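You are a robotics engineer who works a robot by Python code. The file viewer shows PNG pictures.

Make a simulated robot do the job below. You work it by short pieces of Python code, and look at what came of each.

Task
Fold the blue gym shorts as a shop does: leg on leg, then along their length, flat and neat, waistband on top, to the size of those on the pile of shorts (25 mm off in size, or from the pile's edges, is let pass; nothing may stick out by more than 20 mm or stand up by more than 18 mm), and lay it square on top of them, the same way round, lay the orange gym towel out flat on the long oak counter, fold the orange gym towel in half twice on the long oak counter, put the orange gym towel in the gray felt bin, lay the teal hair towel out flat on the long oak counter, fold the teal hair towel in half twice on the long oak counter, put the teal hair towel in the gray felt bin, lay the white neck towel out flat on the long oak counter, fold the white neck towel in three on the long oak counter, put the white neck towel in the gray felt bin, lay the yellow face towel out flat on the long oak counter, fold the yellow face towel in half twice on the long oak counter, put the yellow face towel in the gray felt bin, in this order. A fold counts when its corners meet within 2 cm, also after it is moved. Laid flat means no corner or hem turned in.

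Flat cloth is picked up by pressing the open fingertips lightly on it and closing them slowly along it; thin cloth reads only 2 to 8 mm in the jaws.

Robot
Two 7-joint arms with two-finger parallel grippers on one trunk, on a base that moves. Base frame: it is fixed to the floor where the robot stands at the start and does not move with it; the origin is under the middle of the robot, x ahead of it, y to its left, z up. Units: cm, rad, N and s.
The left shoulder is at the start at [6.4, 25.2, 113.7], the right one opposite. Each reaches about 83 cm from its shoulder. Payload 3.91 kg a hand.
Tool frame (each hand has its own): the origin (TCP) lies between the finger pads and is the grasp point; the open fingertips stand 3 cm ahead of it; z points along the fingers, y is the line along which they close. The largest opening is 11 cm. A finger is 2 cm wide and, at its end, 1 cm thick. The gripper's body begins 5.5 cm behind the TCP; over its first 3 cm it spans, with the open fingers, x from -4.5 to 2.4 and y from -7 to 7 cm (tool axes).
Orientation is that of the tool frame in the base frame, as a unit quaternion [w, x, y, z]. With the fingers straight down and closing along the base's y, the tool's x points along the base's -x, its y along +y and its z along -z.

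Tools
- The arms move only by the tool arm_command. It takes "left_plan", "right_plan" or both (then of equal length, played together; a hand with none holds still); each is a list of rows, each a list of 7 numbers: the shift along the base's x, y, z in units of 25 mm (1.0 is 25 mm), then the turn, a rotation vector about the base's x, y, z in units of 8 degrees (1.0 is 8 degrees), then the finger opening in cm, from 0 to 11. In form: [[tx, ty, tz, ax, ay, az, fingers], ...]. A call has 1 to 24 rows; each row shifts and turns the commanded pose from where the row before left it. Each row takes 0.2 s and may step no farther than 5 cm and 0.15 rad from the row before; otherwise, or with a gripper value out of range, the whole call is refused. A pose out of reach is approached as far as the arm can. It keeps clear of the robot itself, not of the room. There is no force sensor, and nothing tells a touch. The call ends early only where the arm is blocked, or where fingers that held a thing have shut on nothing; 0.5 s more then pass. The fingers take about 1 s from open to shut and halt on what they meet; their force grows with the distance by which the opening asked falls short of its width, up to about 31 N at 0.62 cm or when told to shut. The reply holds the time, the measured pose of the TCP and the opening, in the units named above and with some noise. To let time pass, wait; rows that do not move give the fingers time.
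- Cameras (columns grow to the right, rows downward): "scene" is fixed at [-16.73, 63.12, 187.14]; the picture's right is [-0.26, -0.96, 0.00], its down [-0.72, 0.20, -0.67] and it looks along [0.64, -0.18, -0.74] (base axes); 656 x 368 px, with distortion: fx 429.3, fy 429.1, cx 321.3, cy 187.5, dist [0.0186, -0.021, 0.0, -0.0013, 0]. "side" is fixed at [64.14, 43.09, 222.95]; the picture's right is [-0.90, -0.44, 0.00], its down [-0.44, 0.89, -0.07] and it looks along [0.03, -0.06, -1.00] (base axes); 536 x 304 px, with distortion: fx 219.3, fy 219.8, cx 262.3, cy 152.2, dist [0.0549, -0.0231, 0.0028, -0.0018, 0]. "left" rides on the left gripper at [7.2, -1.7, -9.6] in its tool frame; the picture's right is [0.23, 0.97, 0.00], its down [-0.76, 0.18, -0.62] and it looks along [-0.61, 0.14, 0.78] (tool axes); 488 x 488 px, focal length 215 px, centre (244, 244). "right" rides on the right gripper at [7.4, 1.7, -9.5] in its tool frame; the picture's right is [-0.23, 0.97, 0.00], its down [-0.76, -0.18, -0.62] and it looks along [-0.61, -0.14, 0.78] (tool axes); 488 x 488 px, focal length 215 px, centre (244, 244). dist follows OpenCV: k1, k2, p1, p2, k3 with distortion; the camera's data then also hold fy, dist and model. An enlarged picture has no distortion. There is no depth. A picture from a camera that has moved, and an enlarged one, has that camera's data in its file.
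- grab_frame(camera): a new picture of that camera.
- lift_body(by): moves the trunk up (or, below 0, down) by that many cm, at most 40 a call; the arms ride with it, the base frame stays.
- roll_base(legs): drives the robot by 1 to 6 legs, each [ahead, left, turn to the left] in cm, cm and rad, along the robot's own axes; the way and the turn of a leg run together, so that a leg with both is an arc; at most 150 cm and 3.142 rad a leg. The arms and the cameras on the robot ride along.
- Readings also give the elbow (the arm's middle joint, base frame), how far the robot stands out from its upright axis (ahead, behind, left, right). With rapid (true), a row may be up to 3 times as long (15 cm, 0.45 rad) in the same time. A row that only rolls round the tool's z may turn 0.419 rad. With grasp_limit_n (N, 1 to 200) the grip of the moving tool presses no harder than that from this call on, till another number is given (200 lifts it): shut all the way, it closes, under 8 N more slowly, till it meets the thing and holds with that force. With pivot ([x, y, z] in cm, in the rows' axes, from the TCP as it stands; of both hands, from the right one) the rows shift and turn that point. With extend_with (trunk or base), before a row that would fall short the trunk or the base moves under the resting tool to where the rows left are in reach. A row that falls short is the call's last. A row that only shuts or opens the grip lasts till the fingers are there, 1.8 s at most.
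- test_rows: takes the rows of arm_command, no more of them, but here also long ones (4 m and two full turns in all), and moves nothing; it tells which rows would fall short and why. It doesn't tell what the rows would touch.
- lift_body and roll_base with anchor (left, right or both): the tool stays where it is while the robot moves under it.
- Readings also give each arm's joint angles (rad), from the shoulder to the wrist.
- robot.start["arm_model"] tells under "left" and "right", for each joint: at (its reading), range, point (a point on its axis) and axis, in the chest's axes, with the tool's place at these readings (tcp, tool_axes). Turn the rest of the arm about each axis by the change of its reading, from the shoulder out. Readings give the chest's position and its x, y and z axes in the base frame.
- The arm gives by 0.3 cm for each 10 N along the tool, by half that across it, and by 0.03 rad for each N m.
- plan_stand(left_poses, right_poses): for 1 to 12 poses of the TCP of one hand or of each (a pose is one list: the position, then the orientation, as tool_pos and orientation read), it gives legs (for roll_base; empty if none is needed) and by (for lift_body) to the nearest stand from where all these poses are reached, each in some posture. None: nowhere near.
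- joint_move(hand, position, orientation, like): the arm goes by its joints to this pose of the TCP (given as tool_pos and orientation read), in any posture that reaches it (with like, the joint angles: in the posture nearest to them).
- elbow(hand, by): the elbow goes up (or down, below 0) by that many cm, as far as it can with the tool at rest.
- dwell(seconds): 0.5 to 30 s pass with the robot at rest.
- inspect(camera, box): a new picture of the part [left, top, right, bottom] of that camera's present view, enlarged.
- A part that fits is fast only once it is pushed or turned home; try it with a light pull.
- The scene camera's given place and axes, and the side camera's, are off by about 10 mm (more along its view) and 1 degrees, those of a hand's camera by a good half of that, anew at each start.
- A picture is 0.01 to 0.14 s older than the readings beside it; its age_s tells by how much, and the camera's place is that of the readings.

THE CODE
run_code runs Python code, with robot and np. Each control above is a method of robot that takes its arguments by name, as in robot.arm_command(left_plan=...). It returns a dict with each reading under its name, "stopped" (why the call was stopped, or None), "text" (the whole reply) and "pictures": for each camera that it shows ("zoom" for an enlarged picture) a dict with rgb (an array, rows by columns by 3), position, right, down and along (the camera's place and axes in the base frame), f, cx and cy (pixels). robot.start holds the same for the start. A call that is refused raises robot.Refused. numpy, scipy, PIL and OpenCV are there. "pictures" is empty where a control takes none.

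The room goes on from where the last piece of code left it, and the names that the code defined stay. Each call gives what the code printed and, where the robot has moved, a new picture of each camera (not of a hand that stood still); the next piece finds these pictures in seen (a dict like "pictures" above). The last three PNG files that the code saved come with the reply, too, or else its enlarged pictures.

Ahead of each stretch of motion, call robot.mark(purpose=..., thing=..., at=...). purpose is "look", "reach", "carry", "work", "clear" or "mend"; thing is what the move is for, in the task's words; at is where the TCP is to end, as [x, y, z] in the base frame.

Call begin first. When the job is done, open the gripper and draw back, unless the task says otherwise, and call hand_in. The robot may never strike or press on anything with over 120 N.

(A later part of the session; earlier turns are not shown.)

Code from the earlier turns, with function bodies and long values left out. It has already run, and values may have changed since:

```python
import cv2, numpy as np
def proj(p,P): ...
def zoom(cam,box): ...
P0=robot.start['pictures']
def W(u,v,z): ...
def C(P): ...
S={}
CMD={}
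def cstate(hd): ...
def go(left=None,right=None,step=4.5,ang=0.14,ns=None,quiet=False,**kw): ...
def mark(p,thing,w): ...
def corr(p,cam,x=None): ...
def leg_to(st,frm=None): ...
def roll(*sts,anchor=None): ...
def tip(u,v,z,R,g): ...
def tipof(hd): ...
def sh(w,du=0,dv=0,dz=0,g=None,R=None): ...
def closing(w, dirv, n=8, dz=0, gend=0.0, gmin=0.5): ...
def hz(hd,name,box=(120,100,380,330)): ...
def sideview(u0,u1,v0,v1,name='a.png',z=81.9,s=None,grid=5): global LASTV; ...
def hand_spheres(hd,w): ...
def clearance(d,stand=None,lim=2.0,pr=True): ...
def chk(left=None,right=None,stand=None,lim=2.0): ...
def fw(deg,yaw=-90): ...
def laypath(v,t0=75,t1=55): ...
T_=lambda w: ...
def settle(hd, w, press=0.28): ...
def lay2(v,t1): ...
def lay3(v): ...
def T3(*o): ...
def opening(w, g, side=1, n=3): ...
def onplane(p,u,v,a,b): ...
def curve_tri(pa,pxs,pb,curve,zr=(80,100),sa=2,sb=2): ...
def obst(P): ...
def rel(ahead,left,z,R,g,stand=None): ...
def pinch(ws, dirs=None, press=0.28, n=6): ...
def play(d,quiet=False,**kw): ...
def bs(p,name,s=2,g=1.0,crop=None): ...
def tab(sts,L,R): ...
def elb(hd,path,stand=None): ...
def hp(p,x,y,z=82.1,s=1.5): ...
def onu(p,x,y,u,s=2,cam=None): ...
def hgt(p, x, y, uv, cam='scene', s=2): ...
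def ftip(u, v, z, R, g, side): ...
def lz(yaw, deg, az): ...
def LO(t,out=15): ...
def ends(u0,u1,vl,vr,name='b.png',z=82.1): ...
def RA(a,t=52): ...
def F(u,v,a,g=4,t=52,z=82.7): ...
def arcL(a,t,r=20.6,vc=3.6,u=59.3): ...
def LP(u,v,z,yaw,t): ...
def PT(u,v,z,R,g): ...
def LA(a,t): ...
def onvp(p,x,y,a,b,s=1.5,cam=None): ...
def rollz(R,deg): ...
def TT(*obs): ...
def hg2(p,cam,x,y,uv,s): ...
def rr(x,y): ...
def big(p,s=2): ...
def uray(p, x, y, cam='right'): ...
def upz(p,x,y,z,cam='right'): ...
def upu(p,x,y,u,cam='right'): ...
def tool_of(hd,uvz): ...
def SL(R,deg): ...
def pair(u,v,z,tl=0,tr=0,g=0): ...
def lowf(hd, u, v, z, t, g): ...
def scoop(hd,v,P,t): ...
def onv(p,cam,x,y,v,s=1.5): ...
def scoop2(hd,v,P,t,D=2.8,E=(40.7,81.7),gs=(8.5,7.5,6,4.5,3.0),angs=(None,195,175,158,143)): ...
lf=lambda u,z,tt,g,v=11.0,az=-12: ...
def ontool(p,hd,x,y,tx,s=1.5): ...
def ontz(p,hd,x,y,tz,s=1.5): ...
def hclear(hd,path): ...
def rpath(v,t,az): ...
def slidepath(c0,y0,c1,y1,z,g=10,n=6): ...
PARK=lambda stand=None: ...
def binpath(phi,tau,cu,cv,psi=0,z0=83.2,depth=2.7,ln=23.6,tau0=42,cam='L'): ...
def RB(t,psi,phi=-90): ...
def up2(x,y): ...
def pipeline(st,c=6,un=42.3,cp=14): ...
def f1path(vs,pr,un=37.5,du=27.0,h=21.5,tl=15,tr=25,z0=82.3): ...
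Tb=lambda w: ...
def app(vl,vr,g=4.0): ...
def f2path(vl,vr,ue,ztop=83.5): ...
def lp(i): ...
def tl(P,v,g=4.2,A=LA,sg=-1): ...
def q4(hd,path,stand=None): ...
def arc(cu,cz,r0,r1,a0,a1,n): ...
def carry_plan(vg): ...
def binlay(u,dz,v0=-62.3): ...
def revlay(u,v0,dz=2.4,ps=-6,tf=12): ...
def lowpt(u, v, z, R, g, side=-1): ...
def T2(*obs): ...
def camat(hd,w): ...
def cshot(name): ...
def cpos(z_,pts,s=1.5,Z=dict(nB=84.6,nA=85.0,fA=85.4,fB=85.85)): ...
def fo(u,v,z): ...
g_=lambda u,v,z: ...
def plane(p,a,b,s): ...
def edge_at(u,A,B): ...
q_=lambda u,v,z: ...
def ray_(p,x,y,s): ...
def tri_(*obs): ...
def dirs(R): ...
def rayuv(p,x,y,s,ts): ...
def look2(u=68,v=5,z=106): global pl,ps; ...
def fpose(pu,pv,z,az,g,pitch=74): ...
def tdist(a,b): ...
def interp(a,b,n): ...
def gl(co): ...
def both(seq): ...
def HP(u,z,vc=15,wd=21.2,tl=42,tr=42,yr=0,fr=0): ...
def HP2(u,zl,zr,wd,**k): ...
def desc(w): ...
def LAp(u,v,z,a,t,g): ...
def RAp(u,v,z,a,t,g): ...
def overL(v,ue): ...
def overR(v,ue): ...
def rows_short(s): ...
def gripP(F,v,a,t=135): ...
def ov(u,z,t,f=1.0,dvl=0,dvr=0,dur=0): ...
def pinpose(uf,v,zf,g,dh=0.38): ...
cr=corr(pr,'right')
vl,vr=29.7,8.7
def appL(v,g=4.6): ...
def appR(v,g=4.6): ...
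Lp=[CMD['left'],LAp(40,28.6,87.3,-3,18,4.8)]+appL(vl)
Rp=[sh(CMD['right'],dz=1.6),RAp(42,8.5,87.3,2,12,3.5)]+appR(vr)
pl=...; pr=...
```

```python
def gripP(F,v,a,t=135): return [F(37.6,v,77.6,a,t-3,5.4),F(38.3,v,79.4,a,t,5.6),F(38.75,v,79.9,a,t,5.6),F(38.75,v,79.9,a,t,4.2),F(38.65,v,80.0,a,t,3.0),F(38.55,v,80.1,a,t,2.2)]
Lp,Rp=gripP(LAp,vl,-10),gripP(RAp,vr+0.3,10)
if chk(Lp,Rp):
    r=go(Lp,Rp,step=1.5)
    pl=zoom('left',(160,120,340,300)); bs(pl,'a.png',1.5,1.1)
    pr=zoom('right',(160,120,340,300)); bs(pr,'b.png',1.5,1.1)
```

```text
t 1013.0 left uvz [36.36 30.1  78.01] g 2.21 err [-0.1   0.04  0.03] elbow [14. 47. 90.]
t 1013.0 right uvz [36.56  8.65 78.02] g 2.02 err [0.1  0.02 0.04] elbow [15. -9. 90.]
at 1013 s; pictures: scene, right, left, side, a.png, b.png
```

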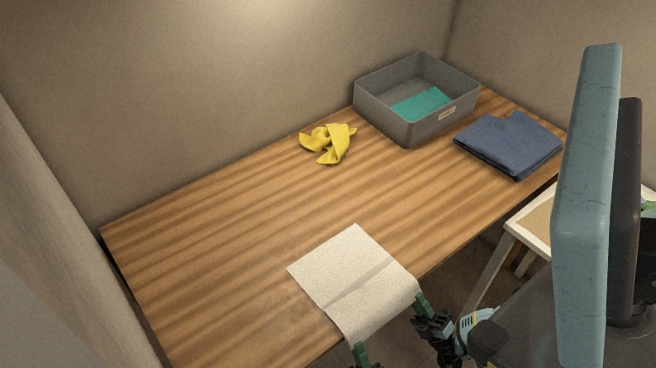

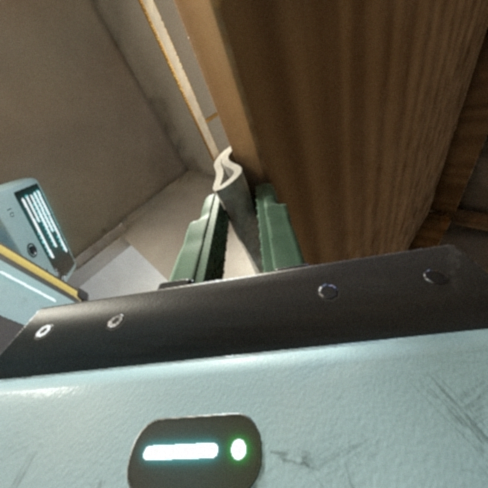

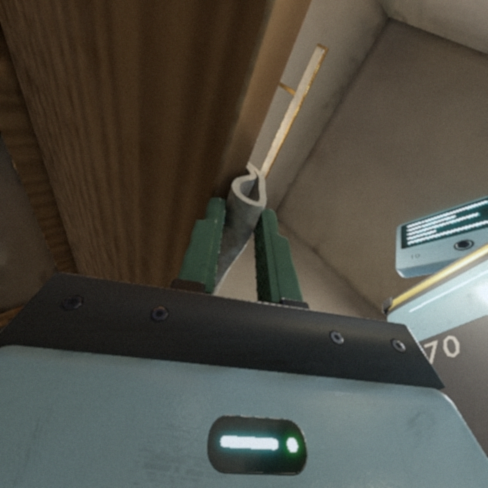

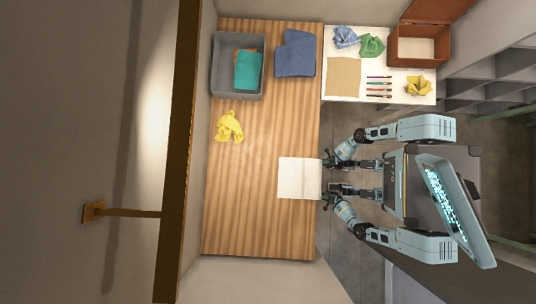

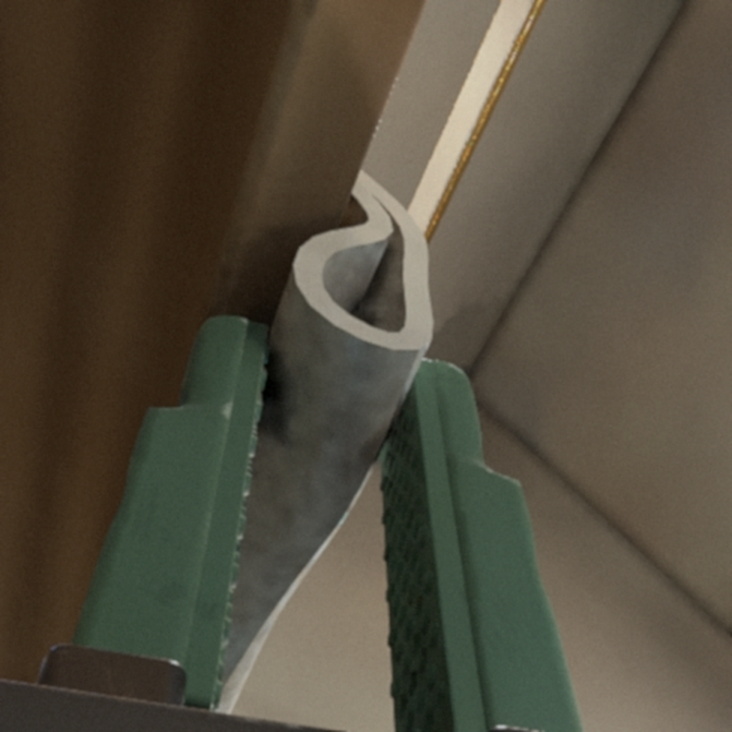

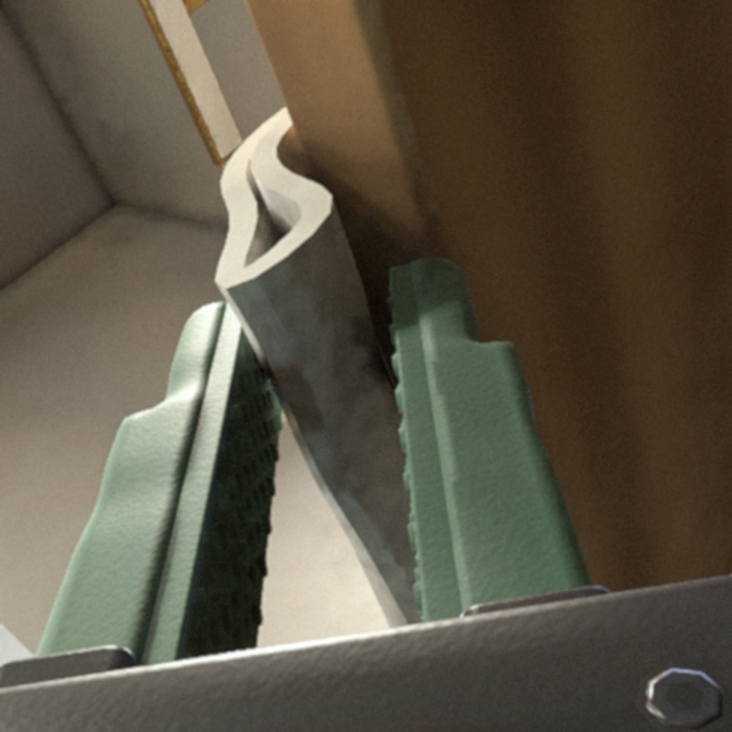

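```python
for px in [(425,345),(370,345),(295,272),(360,175)]:
    X=onv(pl,'left',*px,31.8,1.5); print('L',np.round(X,1),tool_of('left',X))
for px in [(220,283),(280,250),(331,200),(288,112)]:
    X=onv(pr,'right',*px,6.7,1.5); print('R',np.round(X,1),tool_of('right',X))
c=proj(P0['scene'],W(39,19,80))
ps=zoom('scene',(int(c[0]-50),int(c[1]-45),int(c[0]+50),min(368,int(c[1]+45)))); bs(ps,'a.png',1.6,0.9)
sideview(32,52,0,38,'b.png',z=81,s=24)
```

```text
L [37.2 31.8 79.6] [1.8 0.8 1.4]
L [37.5 31.8 78.7] [ 1.9 -0.   1. ]
L [39.2 31.8 78.7] [ 2.2 -1.2  2.2]
L [41.3 31.8 82.1] [ 2.5 -0.2  6.1]
R [37.5  6.7 80.2] [ 2.1 -1.1  2.1]
R [38.3  6.7 79.8] [ 2.2 -0.2  2.3]
R [39.5  6.7 79.9] [2.4 0.5 3.2]
R [41.7  6.7 83.1] [ 2.8 -0.2  7. ]
at 1013 s; pictures: a.png, b.png
```

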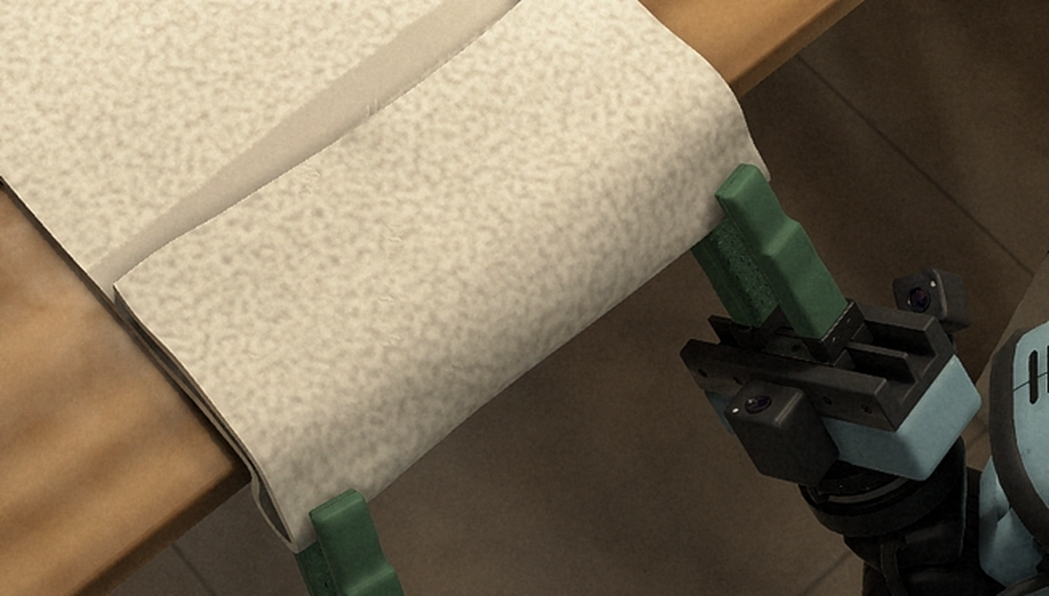

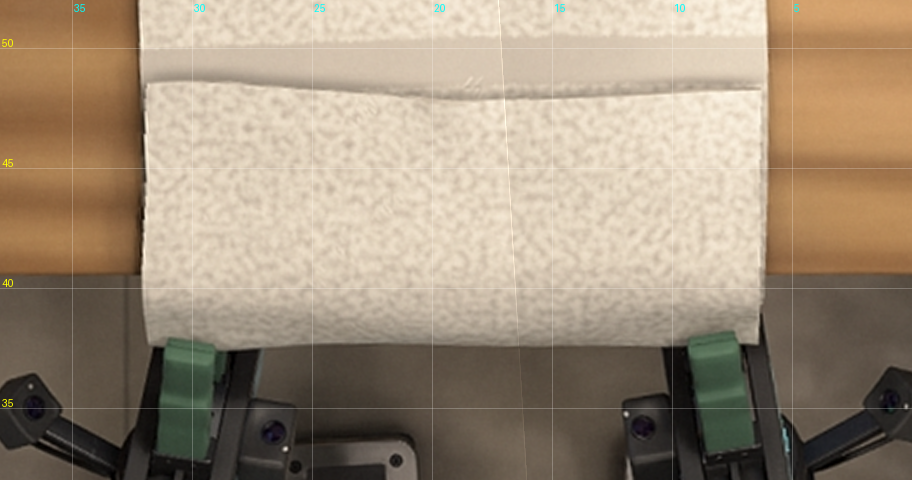

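```python
import inspect as _i
print(cstate('left'),cstate('right'))
print(S.keys())
```

```text
left uvz [36.36 30.1  78.01] g 2.21 err [-0.1   0.04  0.03] elbow [14. 47. 90.] right uvz [36.56  8.65 78.02] g 2.02 err [0.1  0.02 0.04] elbow [15. -9. 90.]
dict_keys(['stopped', 'time', 'left_tool_pos', 'left_orientation', 'left_gripper_width', 'left_joint angles', 'left_elbow', 'right_tool_pos', 'right_orientation', 'right_gripper_width', 'right_joint angles', 'right_elbow', 'trunk travel left (down, up)', 'robot x, y, heading', 'stands out', 'chest position', 'chest axes', 'arm_model', "left joints allow a turn about the tool's z of", "right joints allow a turn about the tool's z of", 'left hand out of reach, approached as far as the arm can', 'cut short', 'stopped in row 6 (left hand)', 'stopped in leg 1', 'right hand out of reach, approached as far as the arm can'])
at 1013 s; pictures: none, as the robot has not moved
```

```python
import dis
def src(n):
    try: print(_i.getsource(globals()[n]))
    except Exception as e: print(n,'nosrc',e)
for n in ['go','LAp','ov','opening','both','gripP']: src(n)
print(vl,vr)
pl=hz('left','l.png'); pr_=hz('right','r.png')
```

```text
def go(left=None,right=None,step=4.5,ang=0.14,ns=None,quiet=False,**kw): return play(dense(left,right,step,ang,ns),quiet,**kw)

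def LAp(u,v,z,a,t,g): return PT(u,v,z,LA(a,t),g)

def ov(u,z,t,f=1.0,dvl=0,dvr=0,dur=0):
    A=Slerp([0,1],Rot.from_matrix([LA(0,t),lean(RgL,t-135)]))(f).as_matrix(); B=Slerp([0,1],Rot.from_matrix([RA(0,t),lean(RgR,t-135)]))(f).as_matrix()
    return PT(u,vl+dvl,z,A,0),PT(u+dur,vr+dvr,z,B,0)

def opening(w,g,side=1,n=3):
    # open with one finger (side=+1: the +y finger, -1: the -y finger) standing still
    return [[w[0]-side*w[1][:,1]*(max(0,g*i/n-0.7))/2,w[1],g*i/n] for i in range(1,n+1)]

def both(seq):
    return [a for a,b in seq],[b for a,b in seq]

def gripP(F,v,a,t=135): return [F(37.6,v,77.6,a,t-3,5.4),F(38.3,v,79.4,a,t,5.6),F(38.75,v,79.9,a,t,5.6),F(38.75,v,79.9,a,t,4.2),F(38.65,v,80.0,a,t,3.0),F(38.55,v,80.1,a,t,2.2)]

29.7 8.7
at 1013 s; pictures: l.png, r.png
```

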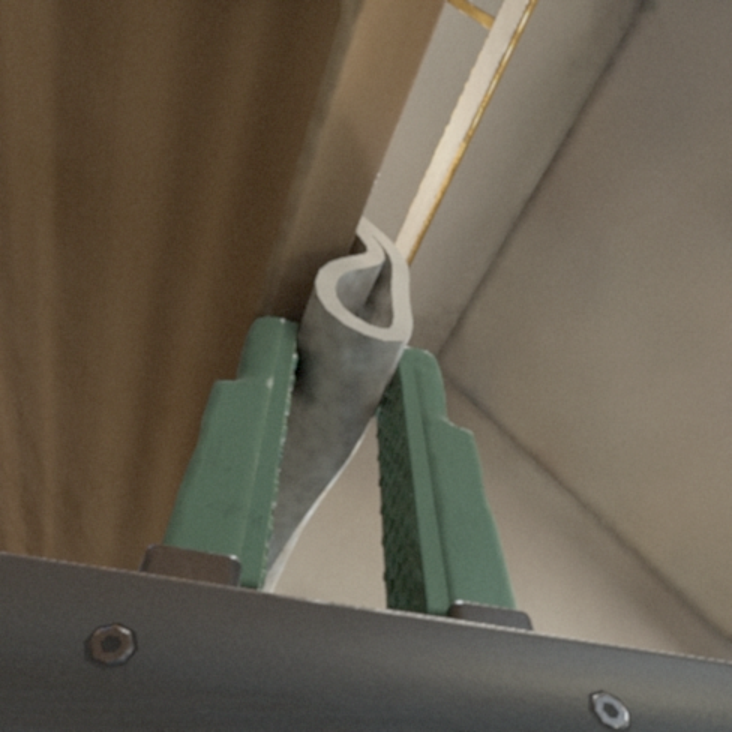

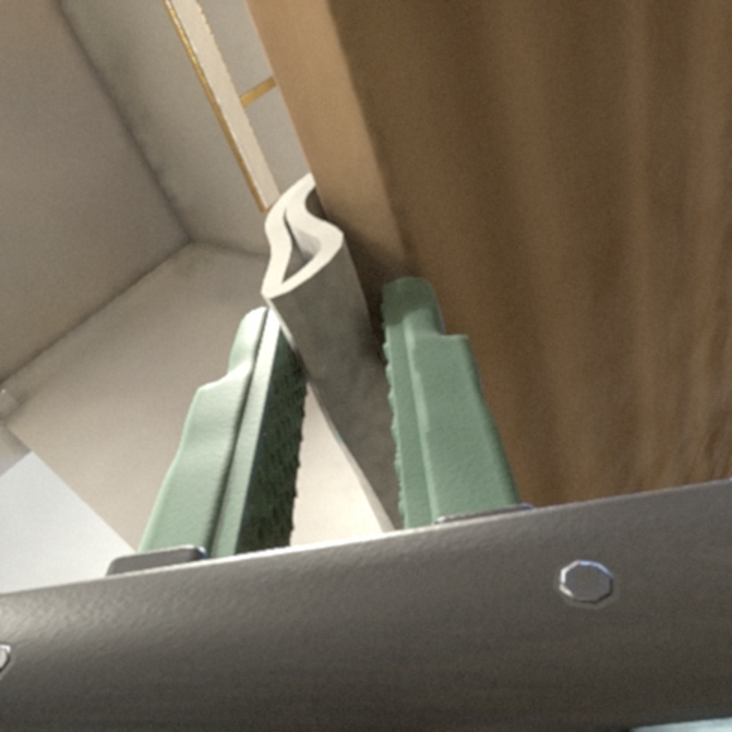

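```python
mark('reach','white neck towel',RAp(38.8,9.0,81.0,10,135,0))
L=[LAp(38.6,29.7,80.35,-10,135,2.5),LAp(38.7,29.7,80.6,-10,135,2.2),LAp(38.7,29.7,80.6,-10,135,1.5)]
R=[RAp(38.6,9.0,80.6,10,135,2.6),RAp(38.8,9.0,81.05,10,135,2.3),RAp(38.85,9.0,81.1,10,135,1.5)]
r=go(L,R,step=1.0)
pl=hz('left','l.png'); pr_=hz('right','r.png')
```

```text
t 1014.2 left uvz [36.56 30.08 78.55] g 1.42 err [-0.05  0.01  0.07] elbow [14. 48. 90.]
t 1014.2 right uvz [36.89  8.65 79.01] g 1.54 err [0.12 0.02 0.03] elbow [ 16. -10.  91.]
at 1014 s; pictures: scene, right, left, side, l.png, r.png
```

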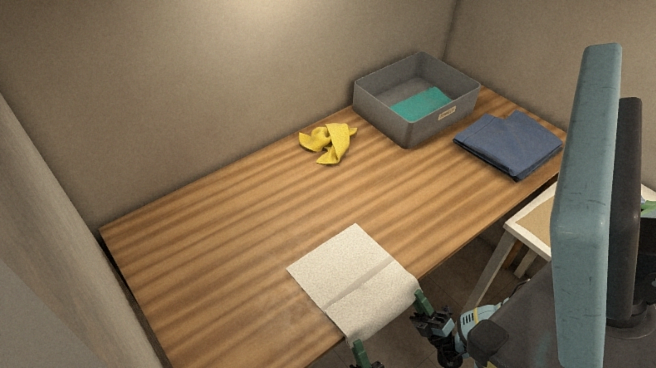

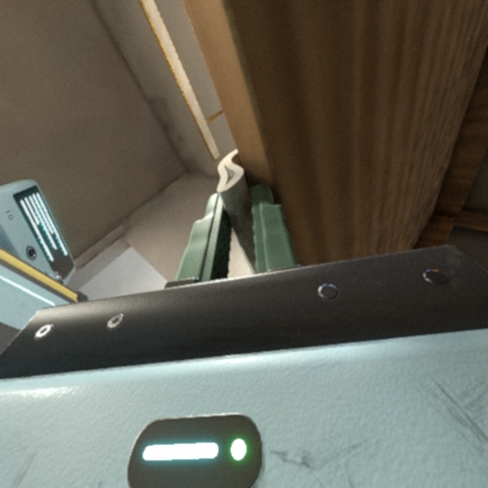

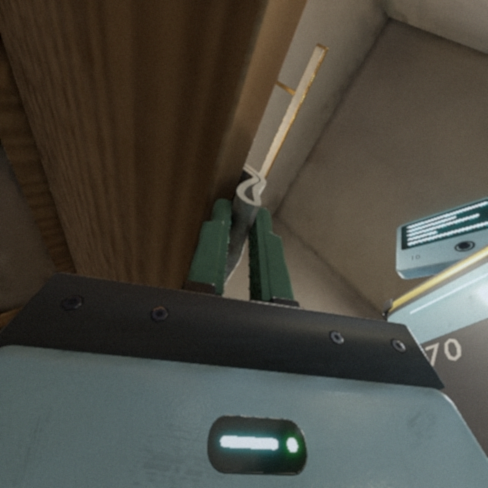

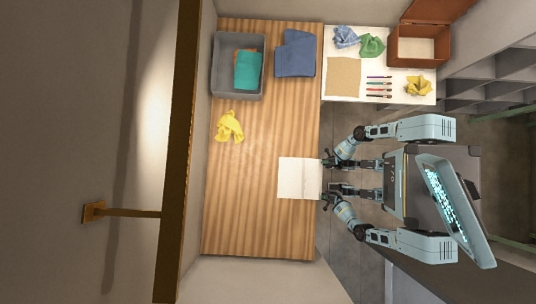

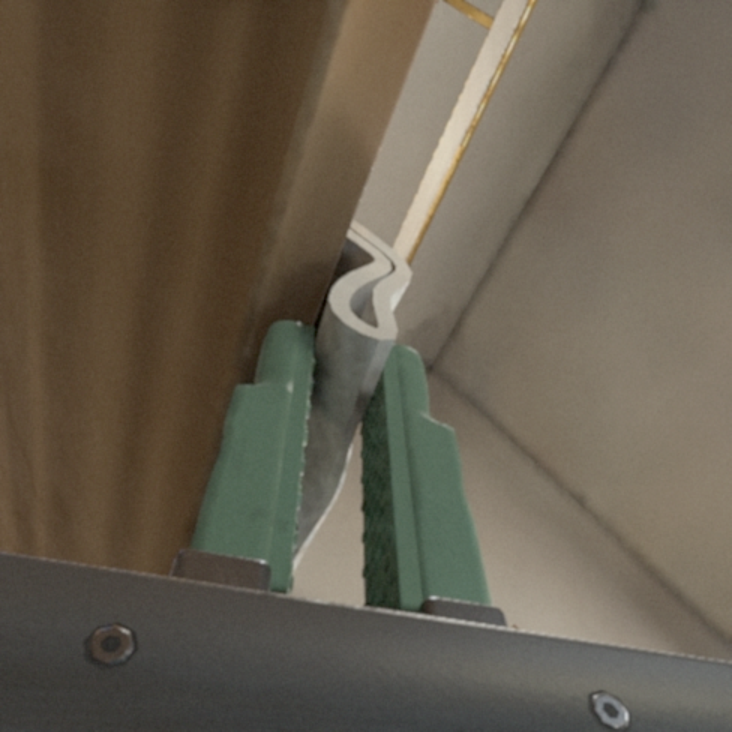

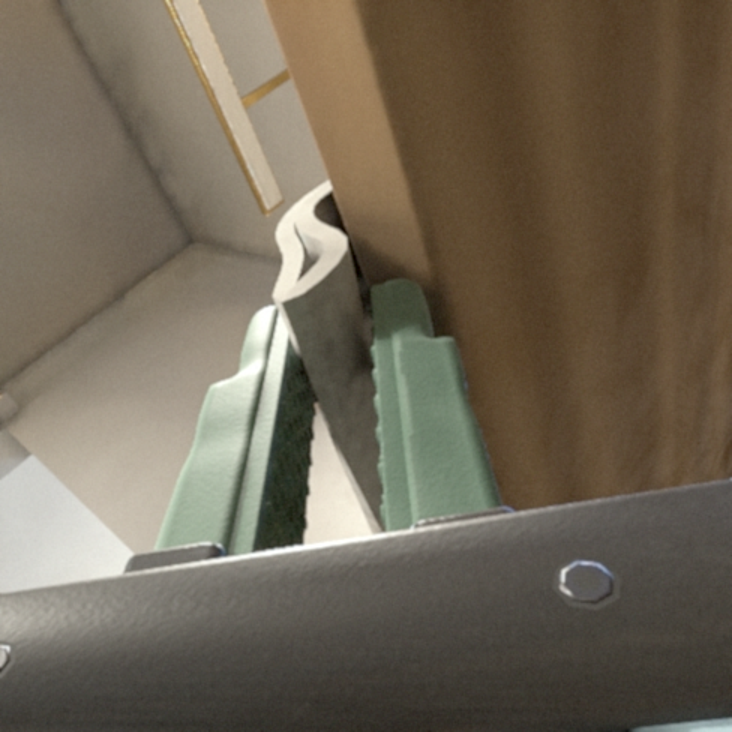

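```python
L=[LAp(38.7,29.7,80.6,-10,135,0.7),LAp(38.7,29.7,80.6,-10,135,0)]
R=[RAp(38.85,9.0,81.1,10,135,0.7),RAp(38.85,9.0,81.1,10,135,0)]
r=go(L,R,step=1.0)
pl=hz('left','l.png'); pr_=hz('right','r.png')
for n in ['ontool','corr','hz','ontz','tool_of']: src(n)
```

```text
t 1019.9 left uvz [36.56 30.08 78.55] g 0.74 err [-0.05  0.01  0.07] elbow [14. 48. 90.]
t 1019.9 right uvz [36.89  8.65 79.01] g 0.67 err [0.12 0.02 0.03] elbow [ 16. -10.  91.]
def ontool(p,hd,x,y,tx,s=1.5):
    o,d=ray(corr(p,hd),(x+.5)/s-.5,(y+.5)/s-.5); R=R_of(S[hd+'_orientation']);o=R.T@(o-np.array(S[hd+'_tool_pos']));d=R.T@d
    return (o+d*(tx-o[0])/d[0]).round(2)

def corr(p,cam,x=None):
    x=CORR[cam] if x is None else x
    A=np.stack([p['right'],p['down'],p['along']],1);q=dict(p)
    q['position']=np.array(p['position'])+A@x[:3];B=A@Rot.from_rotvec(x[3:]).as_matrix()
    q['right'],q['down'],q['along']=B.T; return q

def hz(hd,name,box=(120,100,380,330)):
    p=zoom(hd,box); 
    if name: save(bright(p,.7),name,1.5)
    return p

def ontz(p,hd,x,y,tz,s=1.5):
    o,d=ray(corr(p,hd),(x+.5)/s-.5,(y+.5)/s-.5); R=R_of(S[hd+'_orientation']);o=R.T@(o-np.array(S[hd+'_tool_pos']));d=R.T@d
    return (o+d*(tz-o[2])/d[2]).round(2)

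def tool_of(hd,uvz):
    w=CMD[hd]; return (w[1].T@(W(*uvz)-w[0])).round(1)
at 1020 s; pictures: scene, right, left, side, l.png, r.png
```

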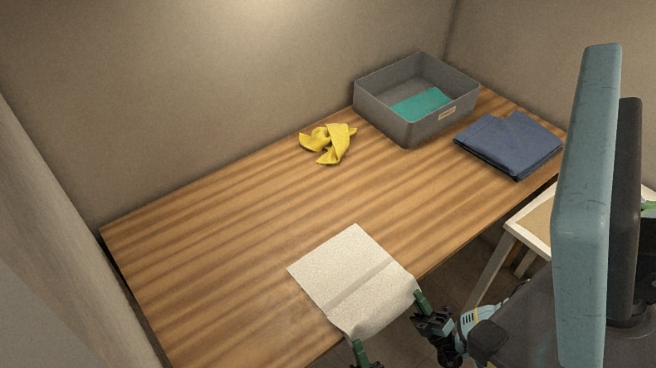

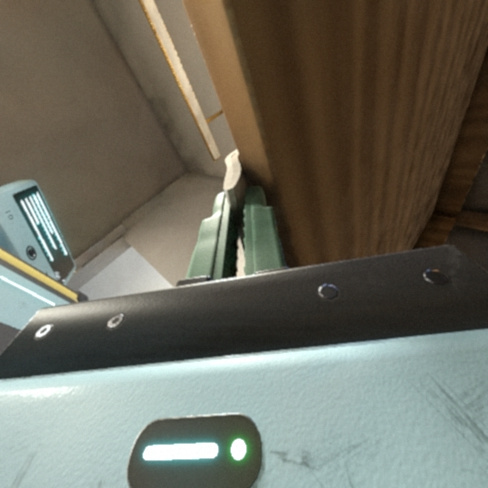

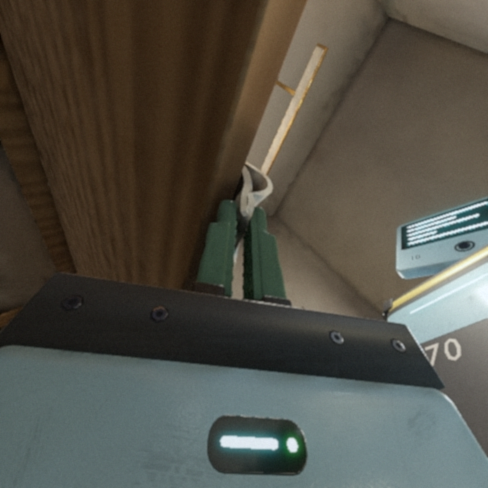

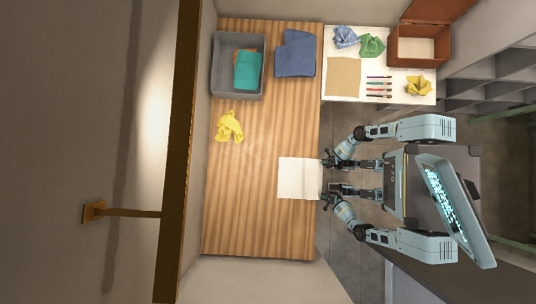

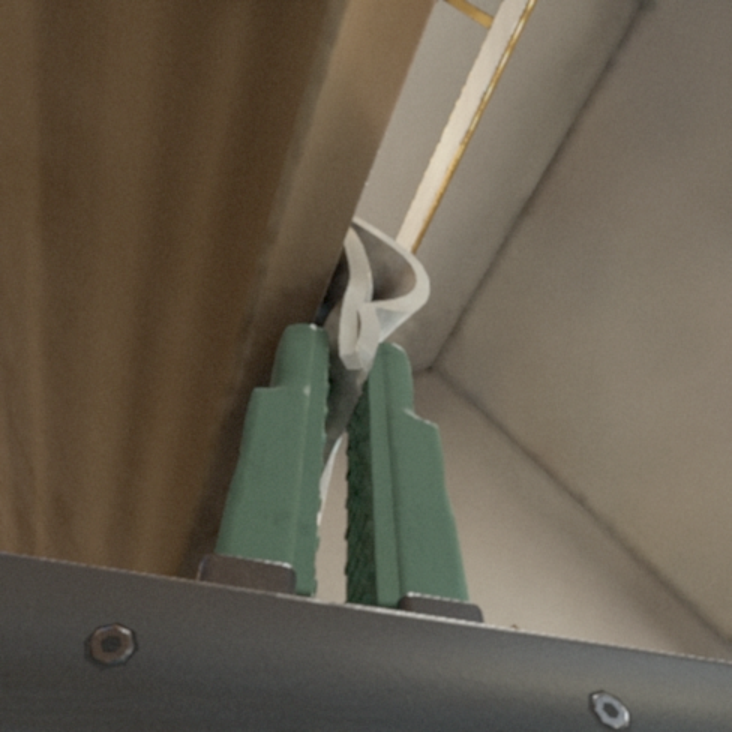

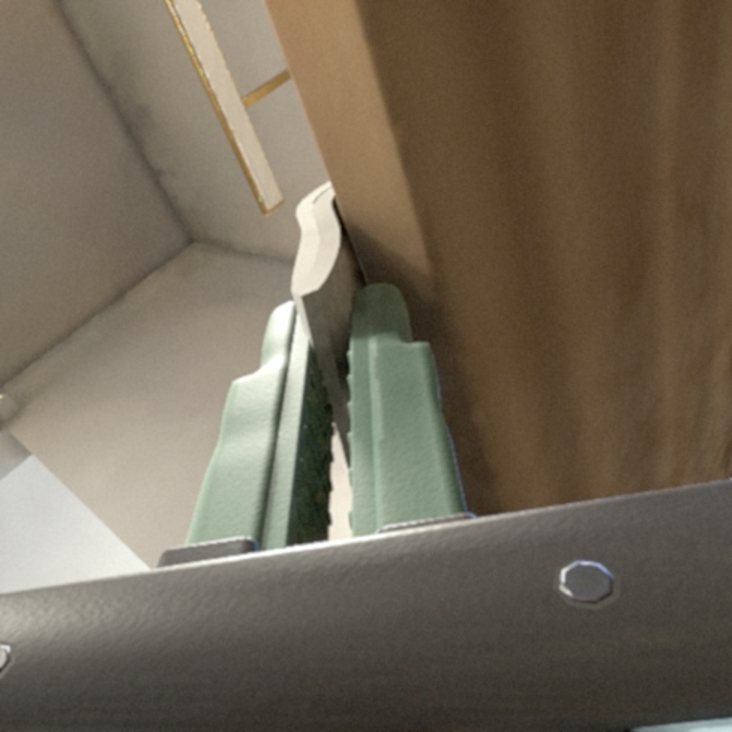

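```python
for tx in (2.0,2.5,3.0):
    print(tx,'L apex',ontool(pl,'left',354,366,tx),'R apex',ontool(pr_,'right',300,296,tx))
print('L apex line',[ontool(pl,'left',340,435,tx) for tx in (-1,0)], 'R',[ontool(pr_,'right',333,420,tx) for tx in (-1,0)])
print('tips L',ontool(pl,'left',305,326,1.0),ontool(pl,'left',392,345,1.0),'R',ontool(pr_,'right',380,285,1.0),ontool(pr_,'right',285,303,1.0))
p=sideview(33,72,0,38,'a.png')
ps=zoom('scene',(270,210,440,368)); bs(ps,'b.png',1.5,1.0)
```

```text
2.0 L apex [ 2.   -0.45 -0.43] R apex [ 2.   -0.43  1.72]
2.5 L apex [ 2.5  -0.57 -1.29] R apex [ 2.5  -0.21  0.52]
3.0 L apex [ 3.   -0.69 -2.16] R apex [ 3.    0.01 -0.68]
L apex line [array([-1.  , -0.06,  1.48]), array([-0.  , -0.26,  0.14])] R [array([-1.  , -0.54,  1.76]), array([ 0.  , -0.26,  0.31])]
tips L [ 1.   -1.34  2.61] [1.   0.7  2.59] R [1.   1.02 3.73] [ 1.   -1.22  3.92]
at 1020 s; pictures: a.png, b.png
```

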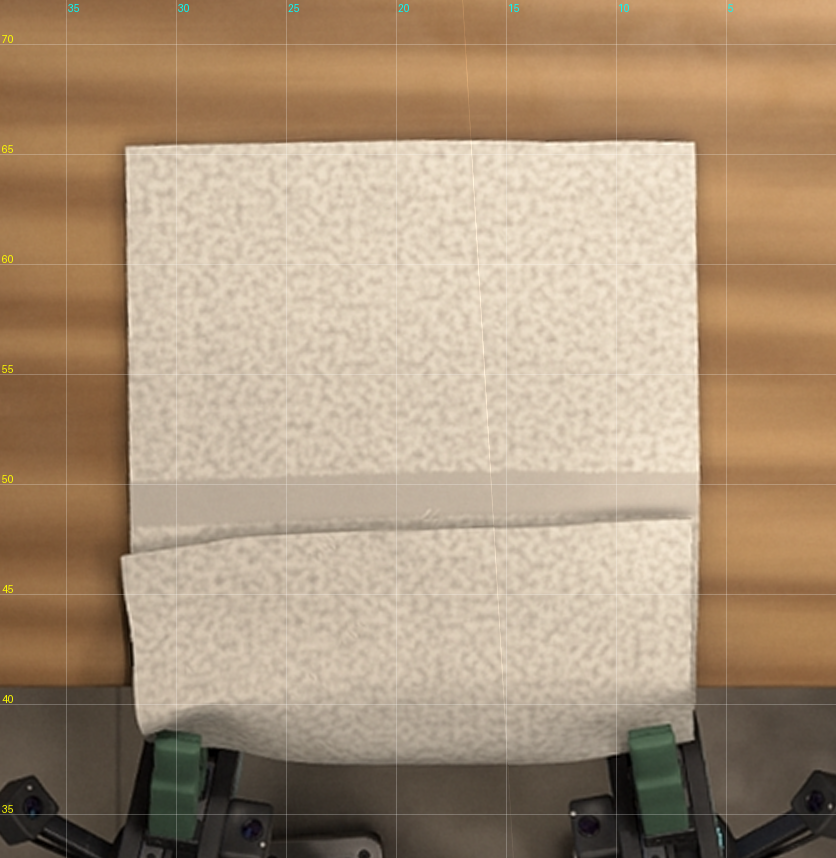

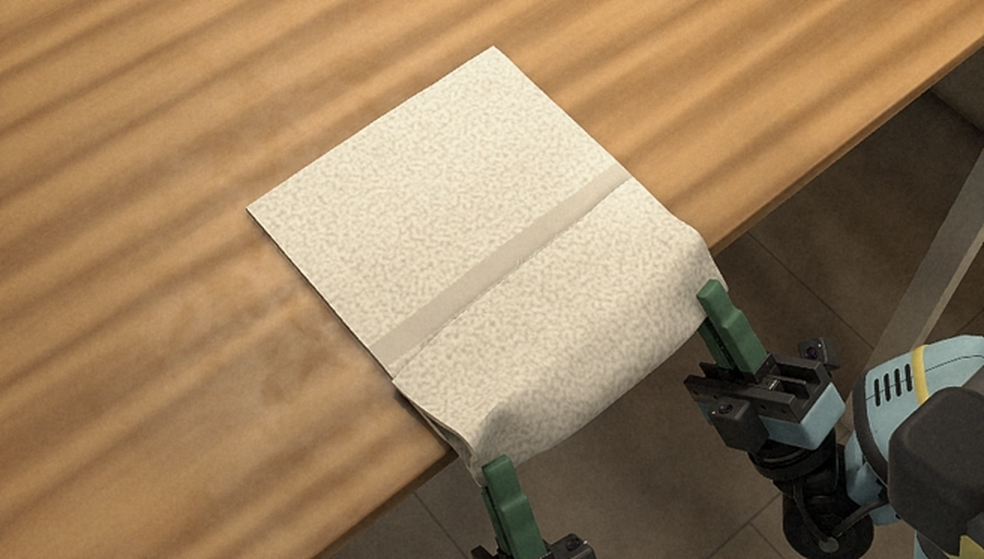

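```python
RgL=LA(-10,135);RgR=RA(10,135)
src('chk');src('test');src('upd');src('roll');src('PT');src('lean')
vl,vr=29.7,9.0
seq=[ov(38.6,82.4,105),ov(40,85,72),ov(44,87.8,42),ov(50,88.8,18),ov(55,88.0,6),ov(59.5,86.2,0),ov(62.2,84.7,-1,dur=.3),ov(63.0,83.9,-1,dur=.4)]
L,R=both(seq)
for w in (L[-1],R[-1]): print(C(w[0]).round(2), w[1].round(2))
chk(L,R)
```

```text
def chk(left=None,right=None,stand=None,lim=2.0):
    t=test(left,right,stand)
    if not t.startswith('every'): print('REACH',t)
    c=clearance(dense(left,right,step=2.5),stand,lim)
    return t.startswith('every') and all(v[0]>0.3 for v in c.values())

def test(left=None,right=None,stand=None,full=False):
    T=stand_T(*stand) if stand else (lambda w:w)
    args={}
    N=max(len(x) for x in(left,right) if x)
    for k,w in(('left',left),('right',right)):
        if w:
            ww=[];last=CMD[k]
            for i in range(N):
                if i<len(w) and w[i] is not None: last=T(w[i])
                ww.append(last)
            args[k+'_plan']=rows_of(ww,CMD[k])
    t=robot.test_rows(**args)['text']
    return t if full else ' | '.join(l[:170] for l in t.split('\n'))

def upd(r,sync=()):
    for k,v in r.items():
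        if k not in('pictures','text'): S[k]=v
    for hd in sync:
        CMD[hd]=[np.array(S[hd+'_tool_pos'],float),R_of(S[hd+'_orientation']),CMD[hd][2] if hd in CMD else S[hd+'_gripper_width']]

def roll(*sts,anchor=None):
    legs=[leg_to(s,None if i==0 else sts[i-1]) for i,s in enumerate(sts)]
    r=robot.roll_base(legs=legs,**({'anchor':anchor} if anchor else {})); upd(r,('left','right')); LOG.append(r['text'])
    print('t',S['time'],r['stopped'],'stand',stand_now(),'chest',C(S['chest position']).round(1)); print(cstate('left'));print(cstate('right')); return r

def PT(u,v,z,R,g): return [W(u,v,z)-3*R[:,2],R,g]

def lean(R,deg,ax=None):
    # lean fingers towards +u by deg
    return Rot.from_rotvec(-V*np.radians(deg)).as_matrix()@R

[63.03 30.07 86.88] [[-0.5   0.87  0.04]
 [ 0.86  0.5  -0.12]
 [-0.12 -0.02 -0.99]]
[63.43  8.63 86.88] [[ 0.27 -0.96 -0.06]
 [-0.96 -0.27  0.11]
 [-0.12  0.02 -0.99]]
at 1020 s; pictures: scene, side
```

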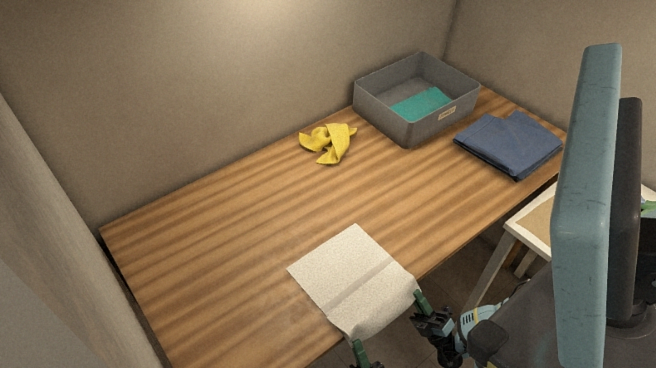

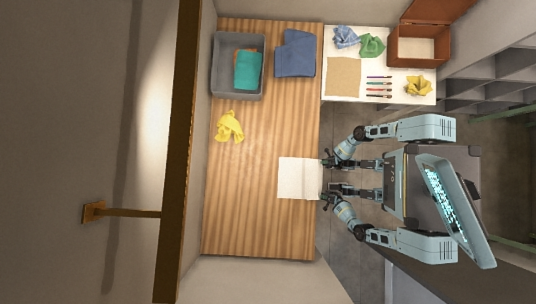

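```python
mark('work','white neck towel',L[-1])
r=go(L[:6],R[:6],step=2.0,ang=0.12)
p=sideview(40,72,0,38,'a.png')
pl=hz('left','l.png',(60,20,440,330)); pr_=hz('right','r.png',(60,20,440,330))
```

```text
t 1025.8 left uvz [59.32 30.08 89.3 ] g 0.72 err [-0.15  0.01  0.12] elbow [ 33.  49. 106.]
t 1025.8 right uvz [59.54  8.6  89.3 ] g 0.65 err [ 0.06 -0.03  0.12] elbow [ 33. -10. 106.]
at 1026 s; pictures: scene, right, left, side, a.png, l.png, r.png
```

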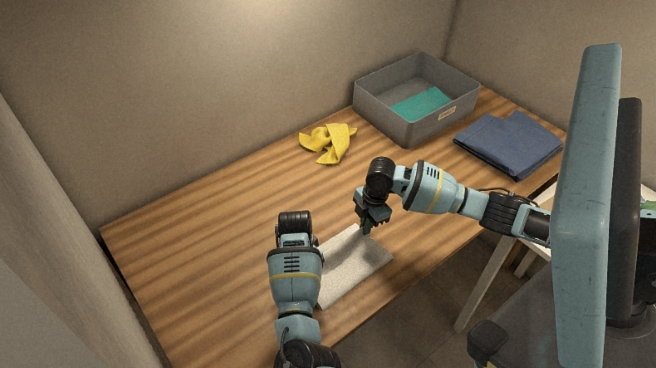

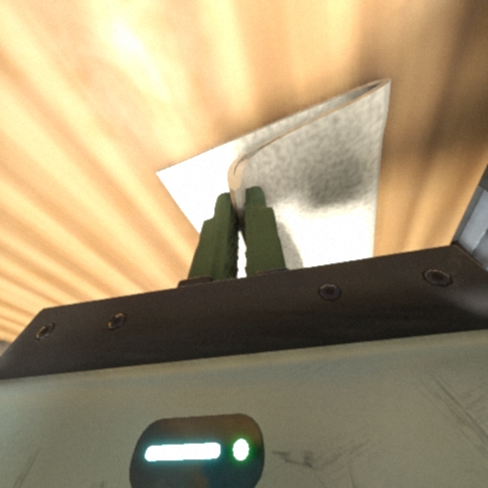

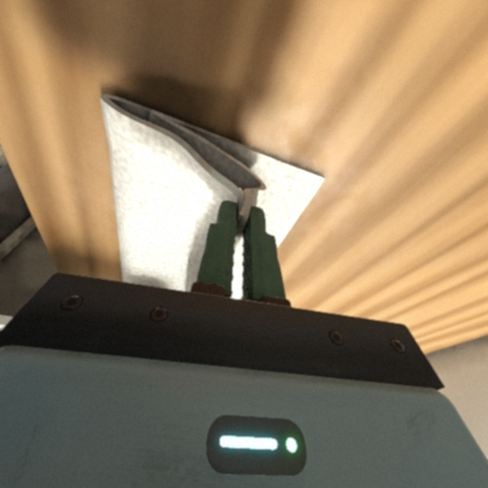

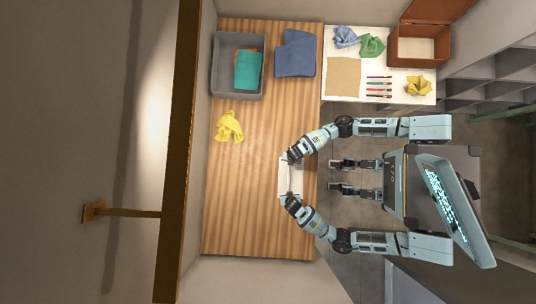

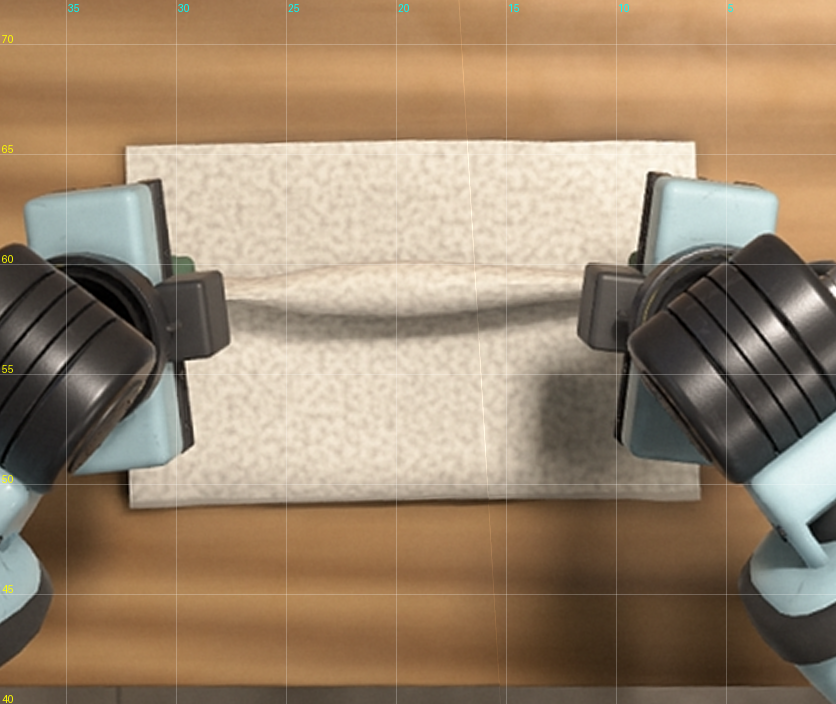

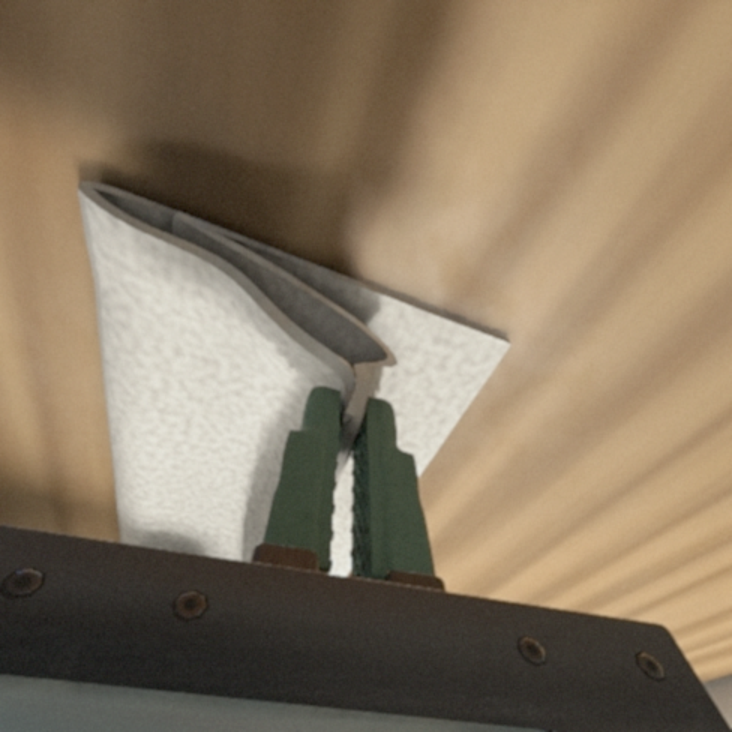

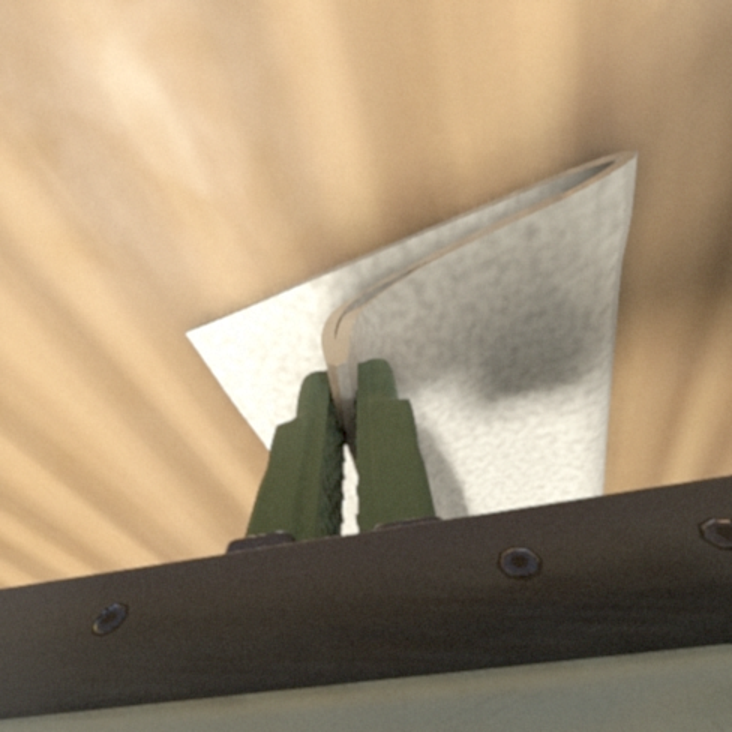

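```python
pl=zoom('left',(90,80,290,220)); bs(pl,'l.png',2,0.5)
pr_=zoom('right',(210,60,410,200)); bs(pr_,'r.png',2,0.7)
print(pl['rgb'].shape)
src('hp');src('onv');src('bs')
```

```text
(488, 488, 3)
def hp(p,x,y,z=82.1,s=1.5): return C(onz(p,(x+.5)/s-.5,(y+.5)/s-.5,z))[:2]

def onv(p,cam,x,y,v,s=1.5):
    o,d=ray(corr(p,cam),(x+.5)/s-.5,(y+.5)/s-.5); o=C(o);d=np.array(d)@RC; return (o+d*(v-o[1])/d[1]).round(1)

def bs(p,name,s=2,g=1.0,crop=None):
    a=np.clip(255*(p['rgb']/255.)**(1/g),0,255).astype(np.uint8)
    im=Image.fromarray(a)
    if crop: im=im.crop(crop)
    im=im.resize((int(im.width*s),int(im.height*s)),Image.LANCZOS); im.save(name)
at 1026 s; pictures: l.png, r.png
```

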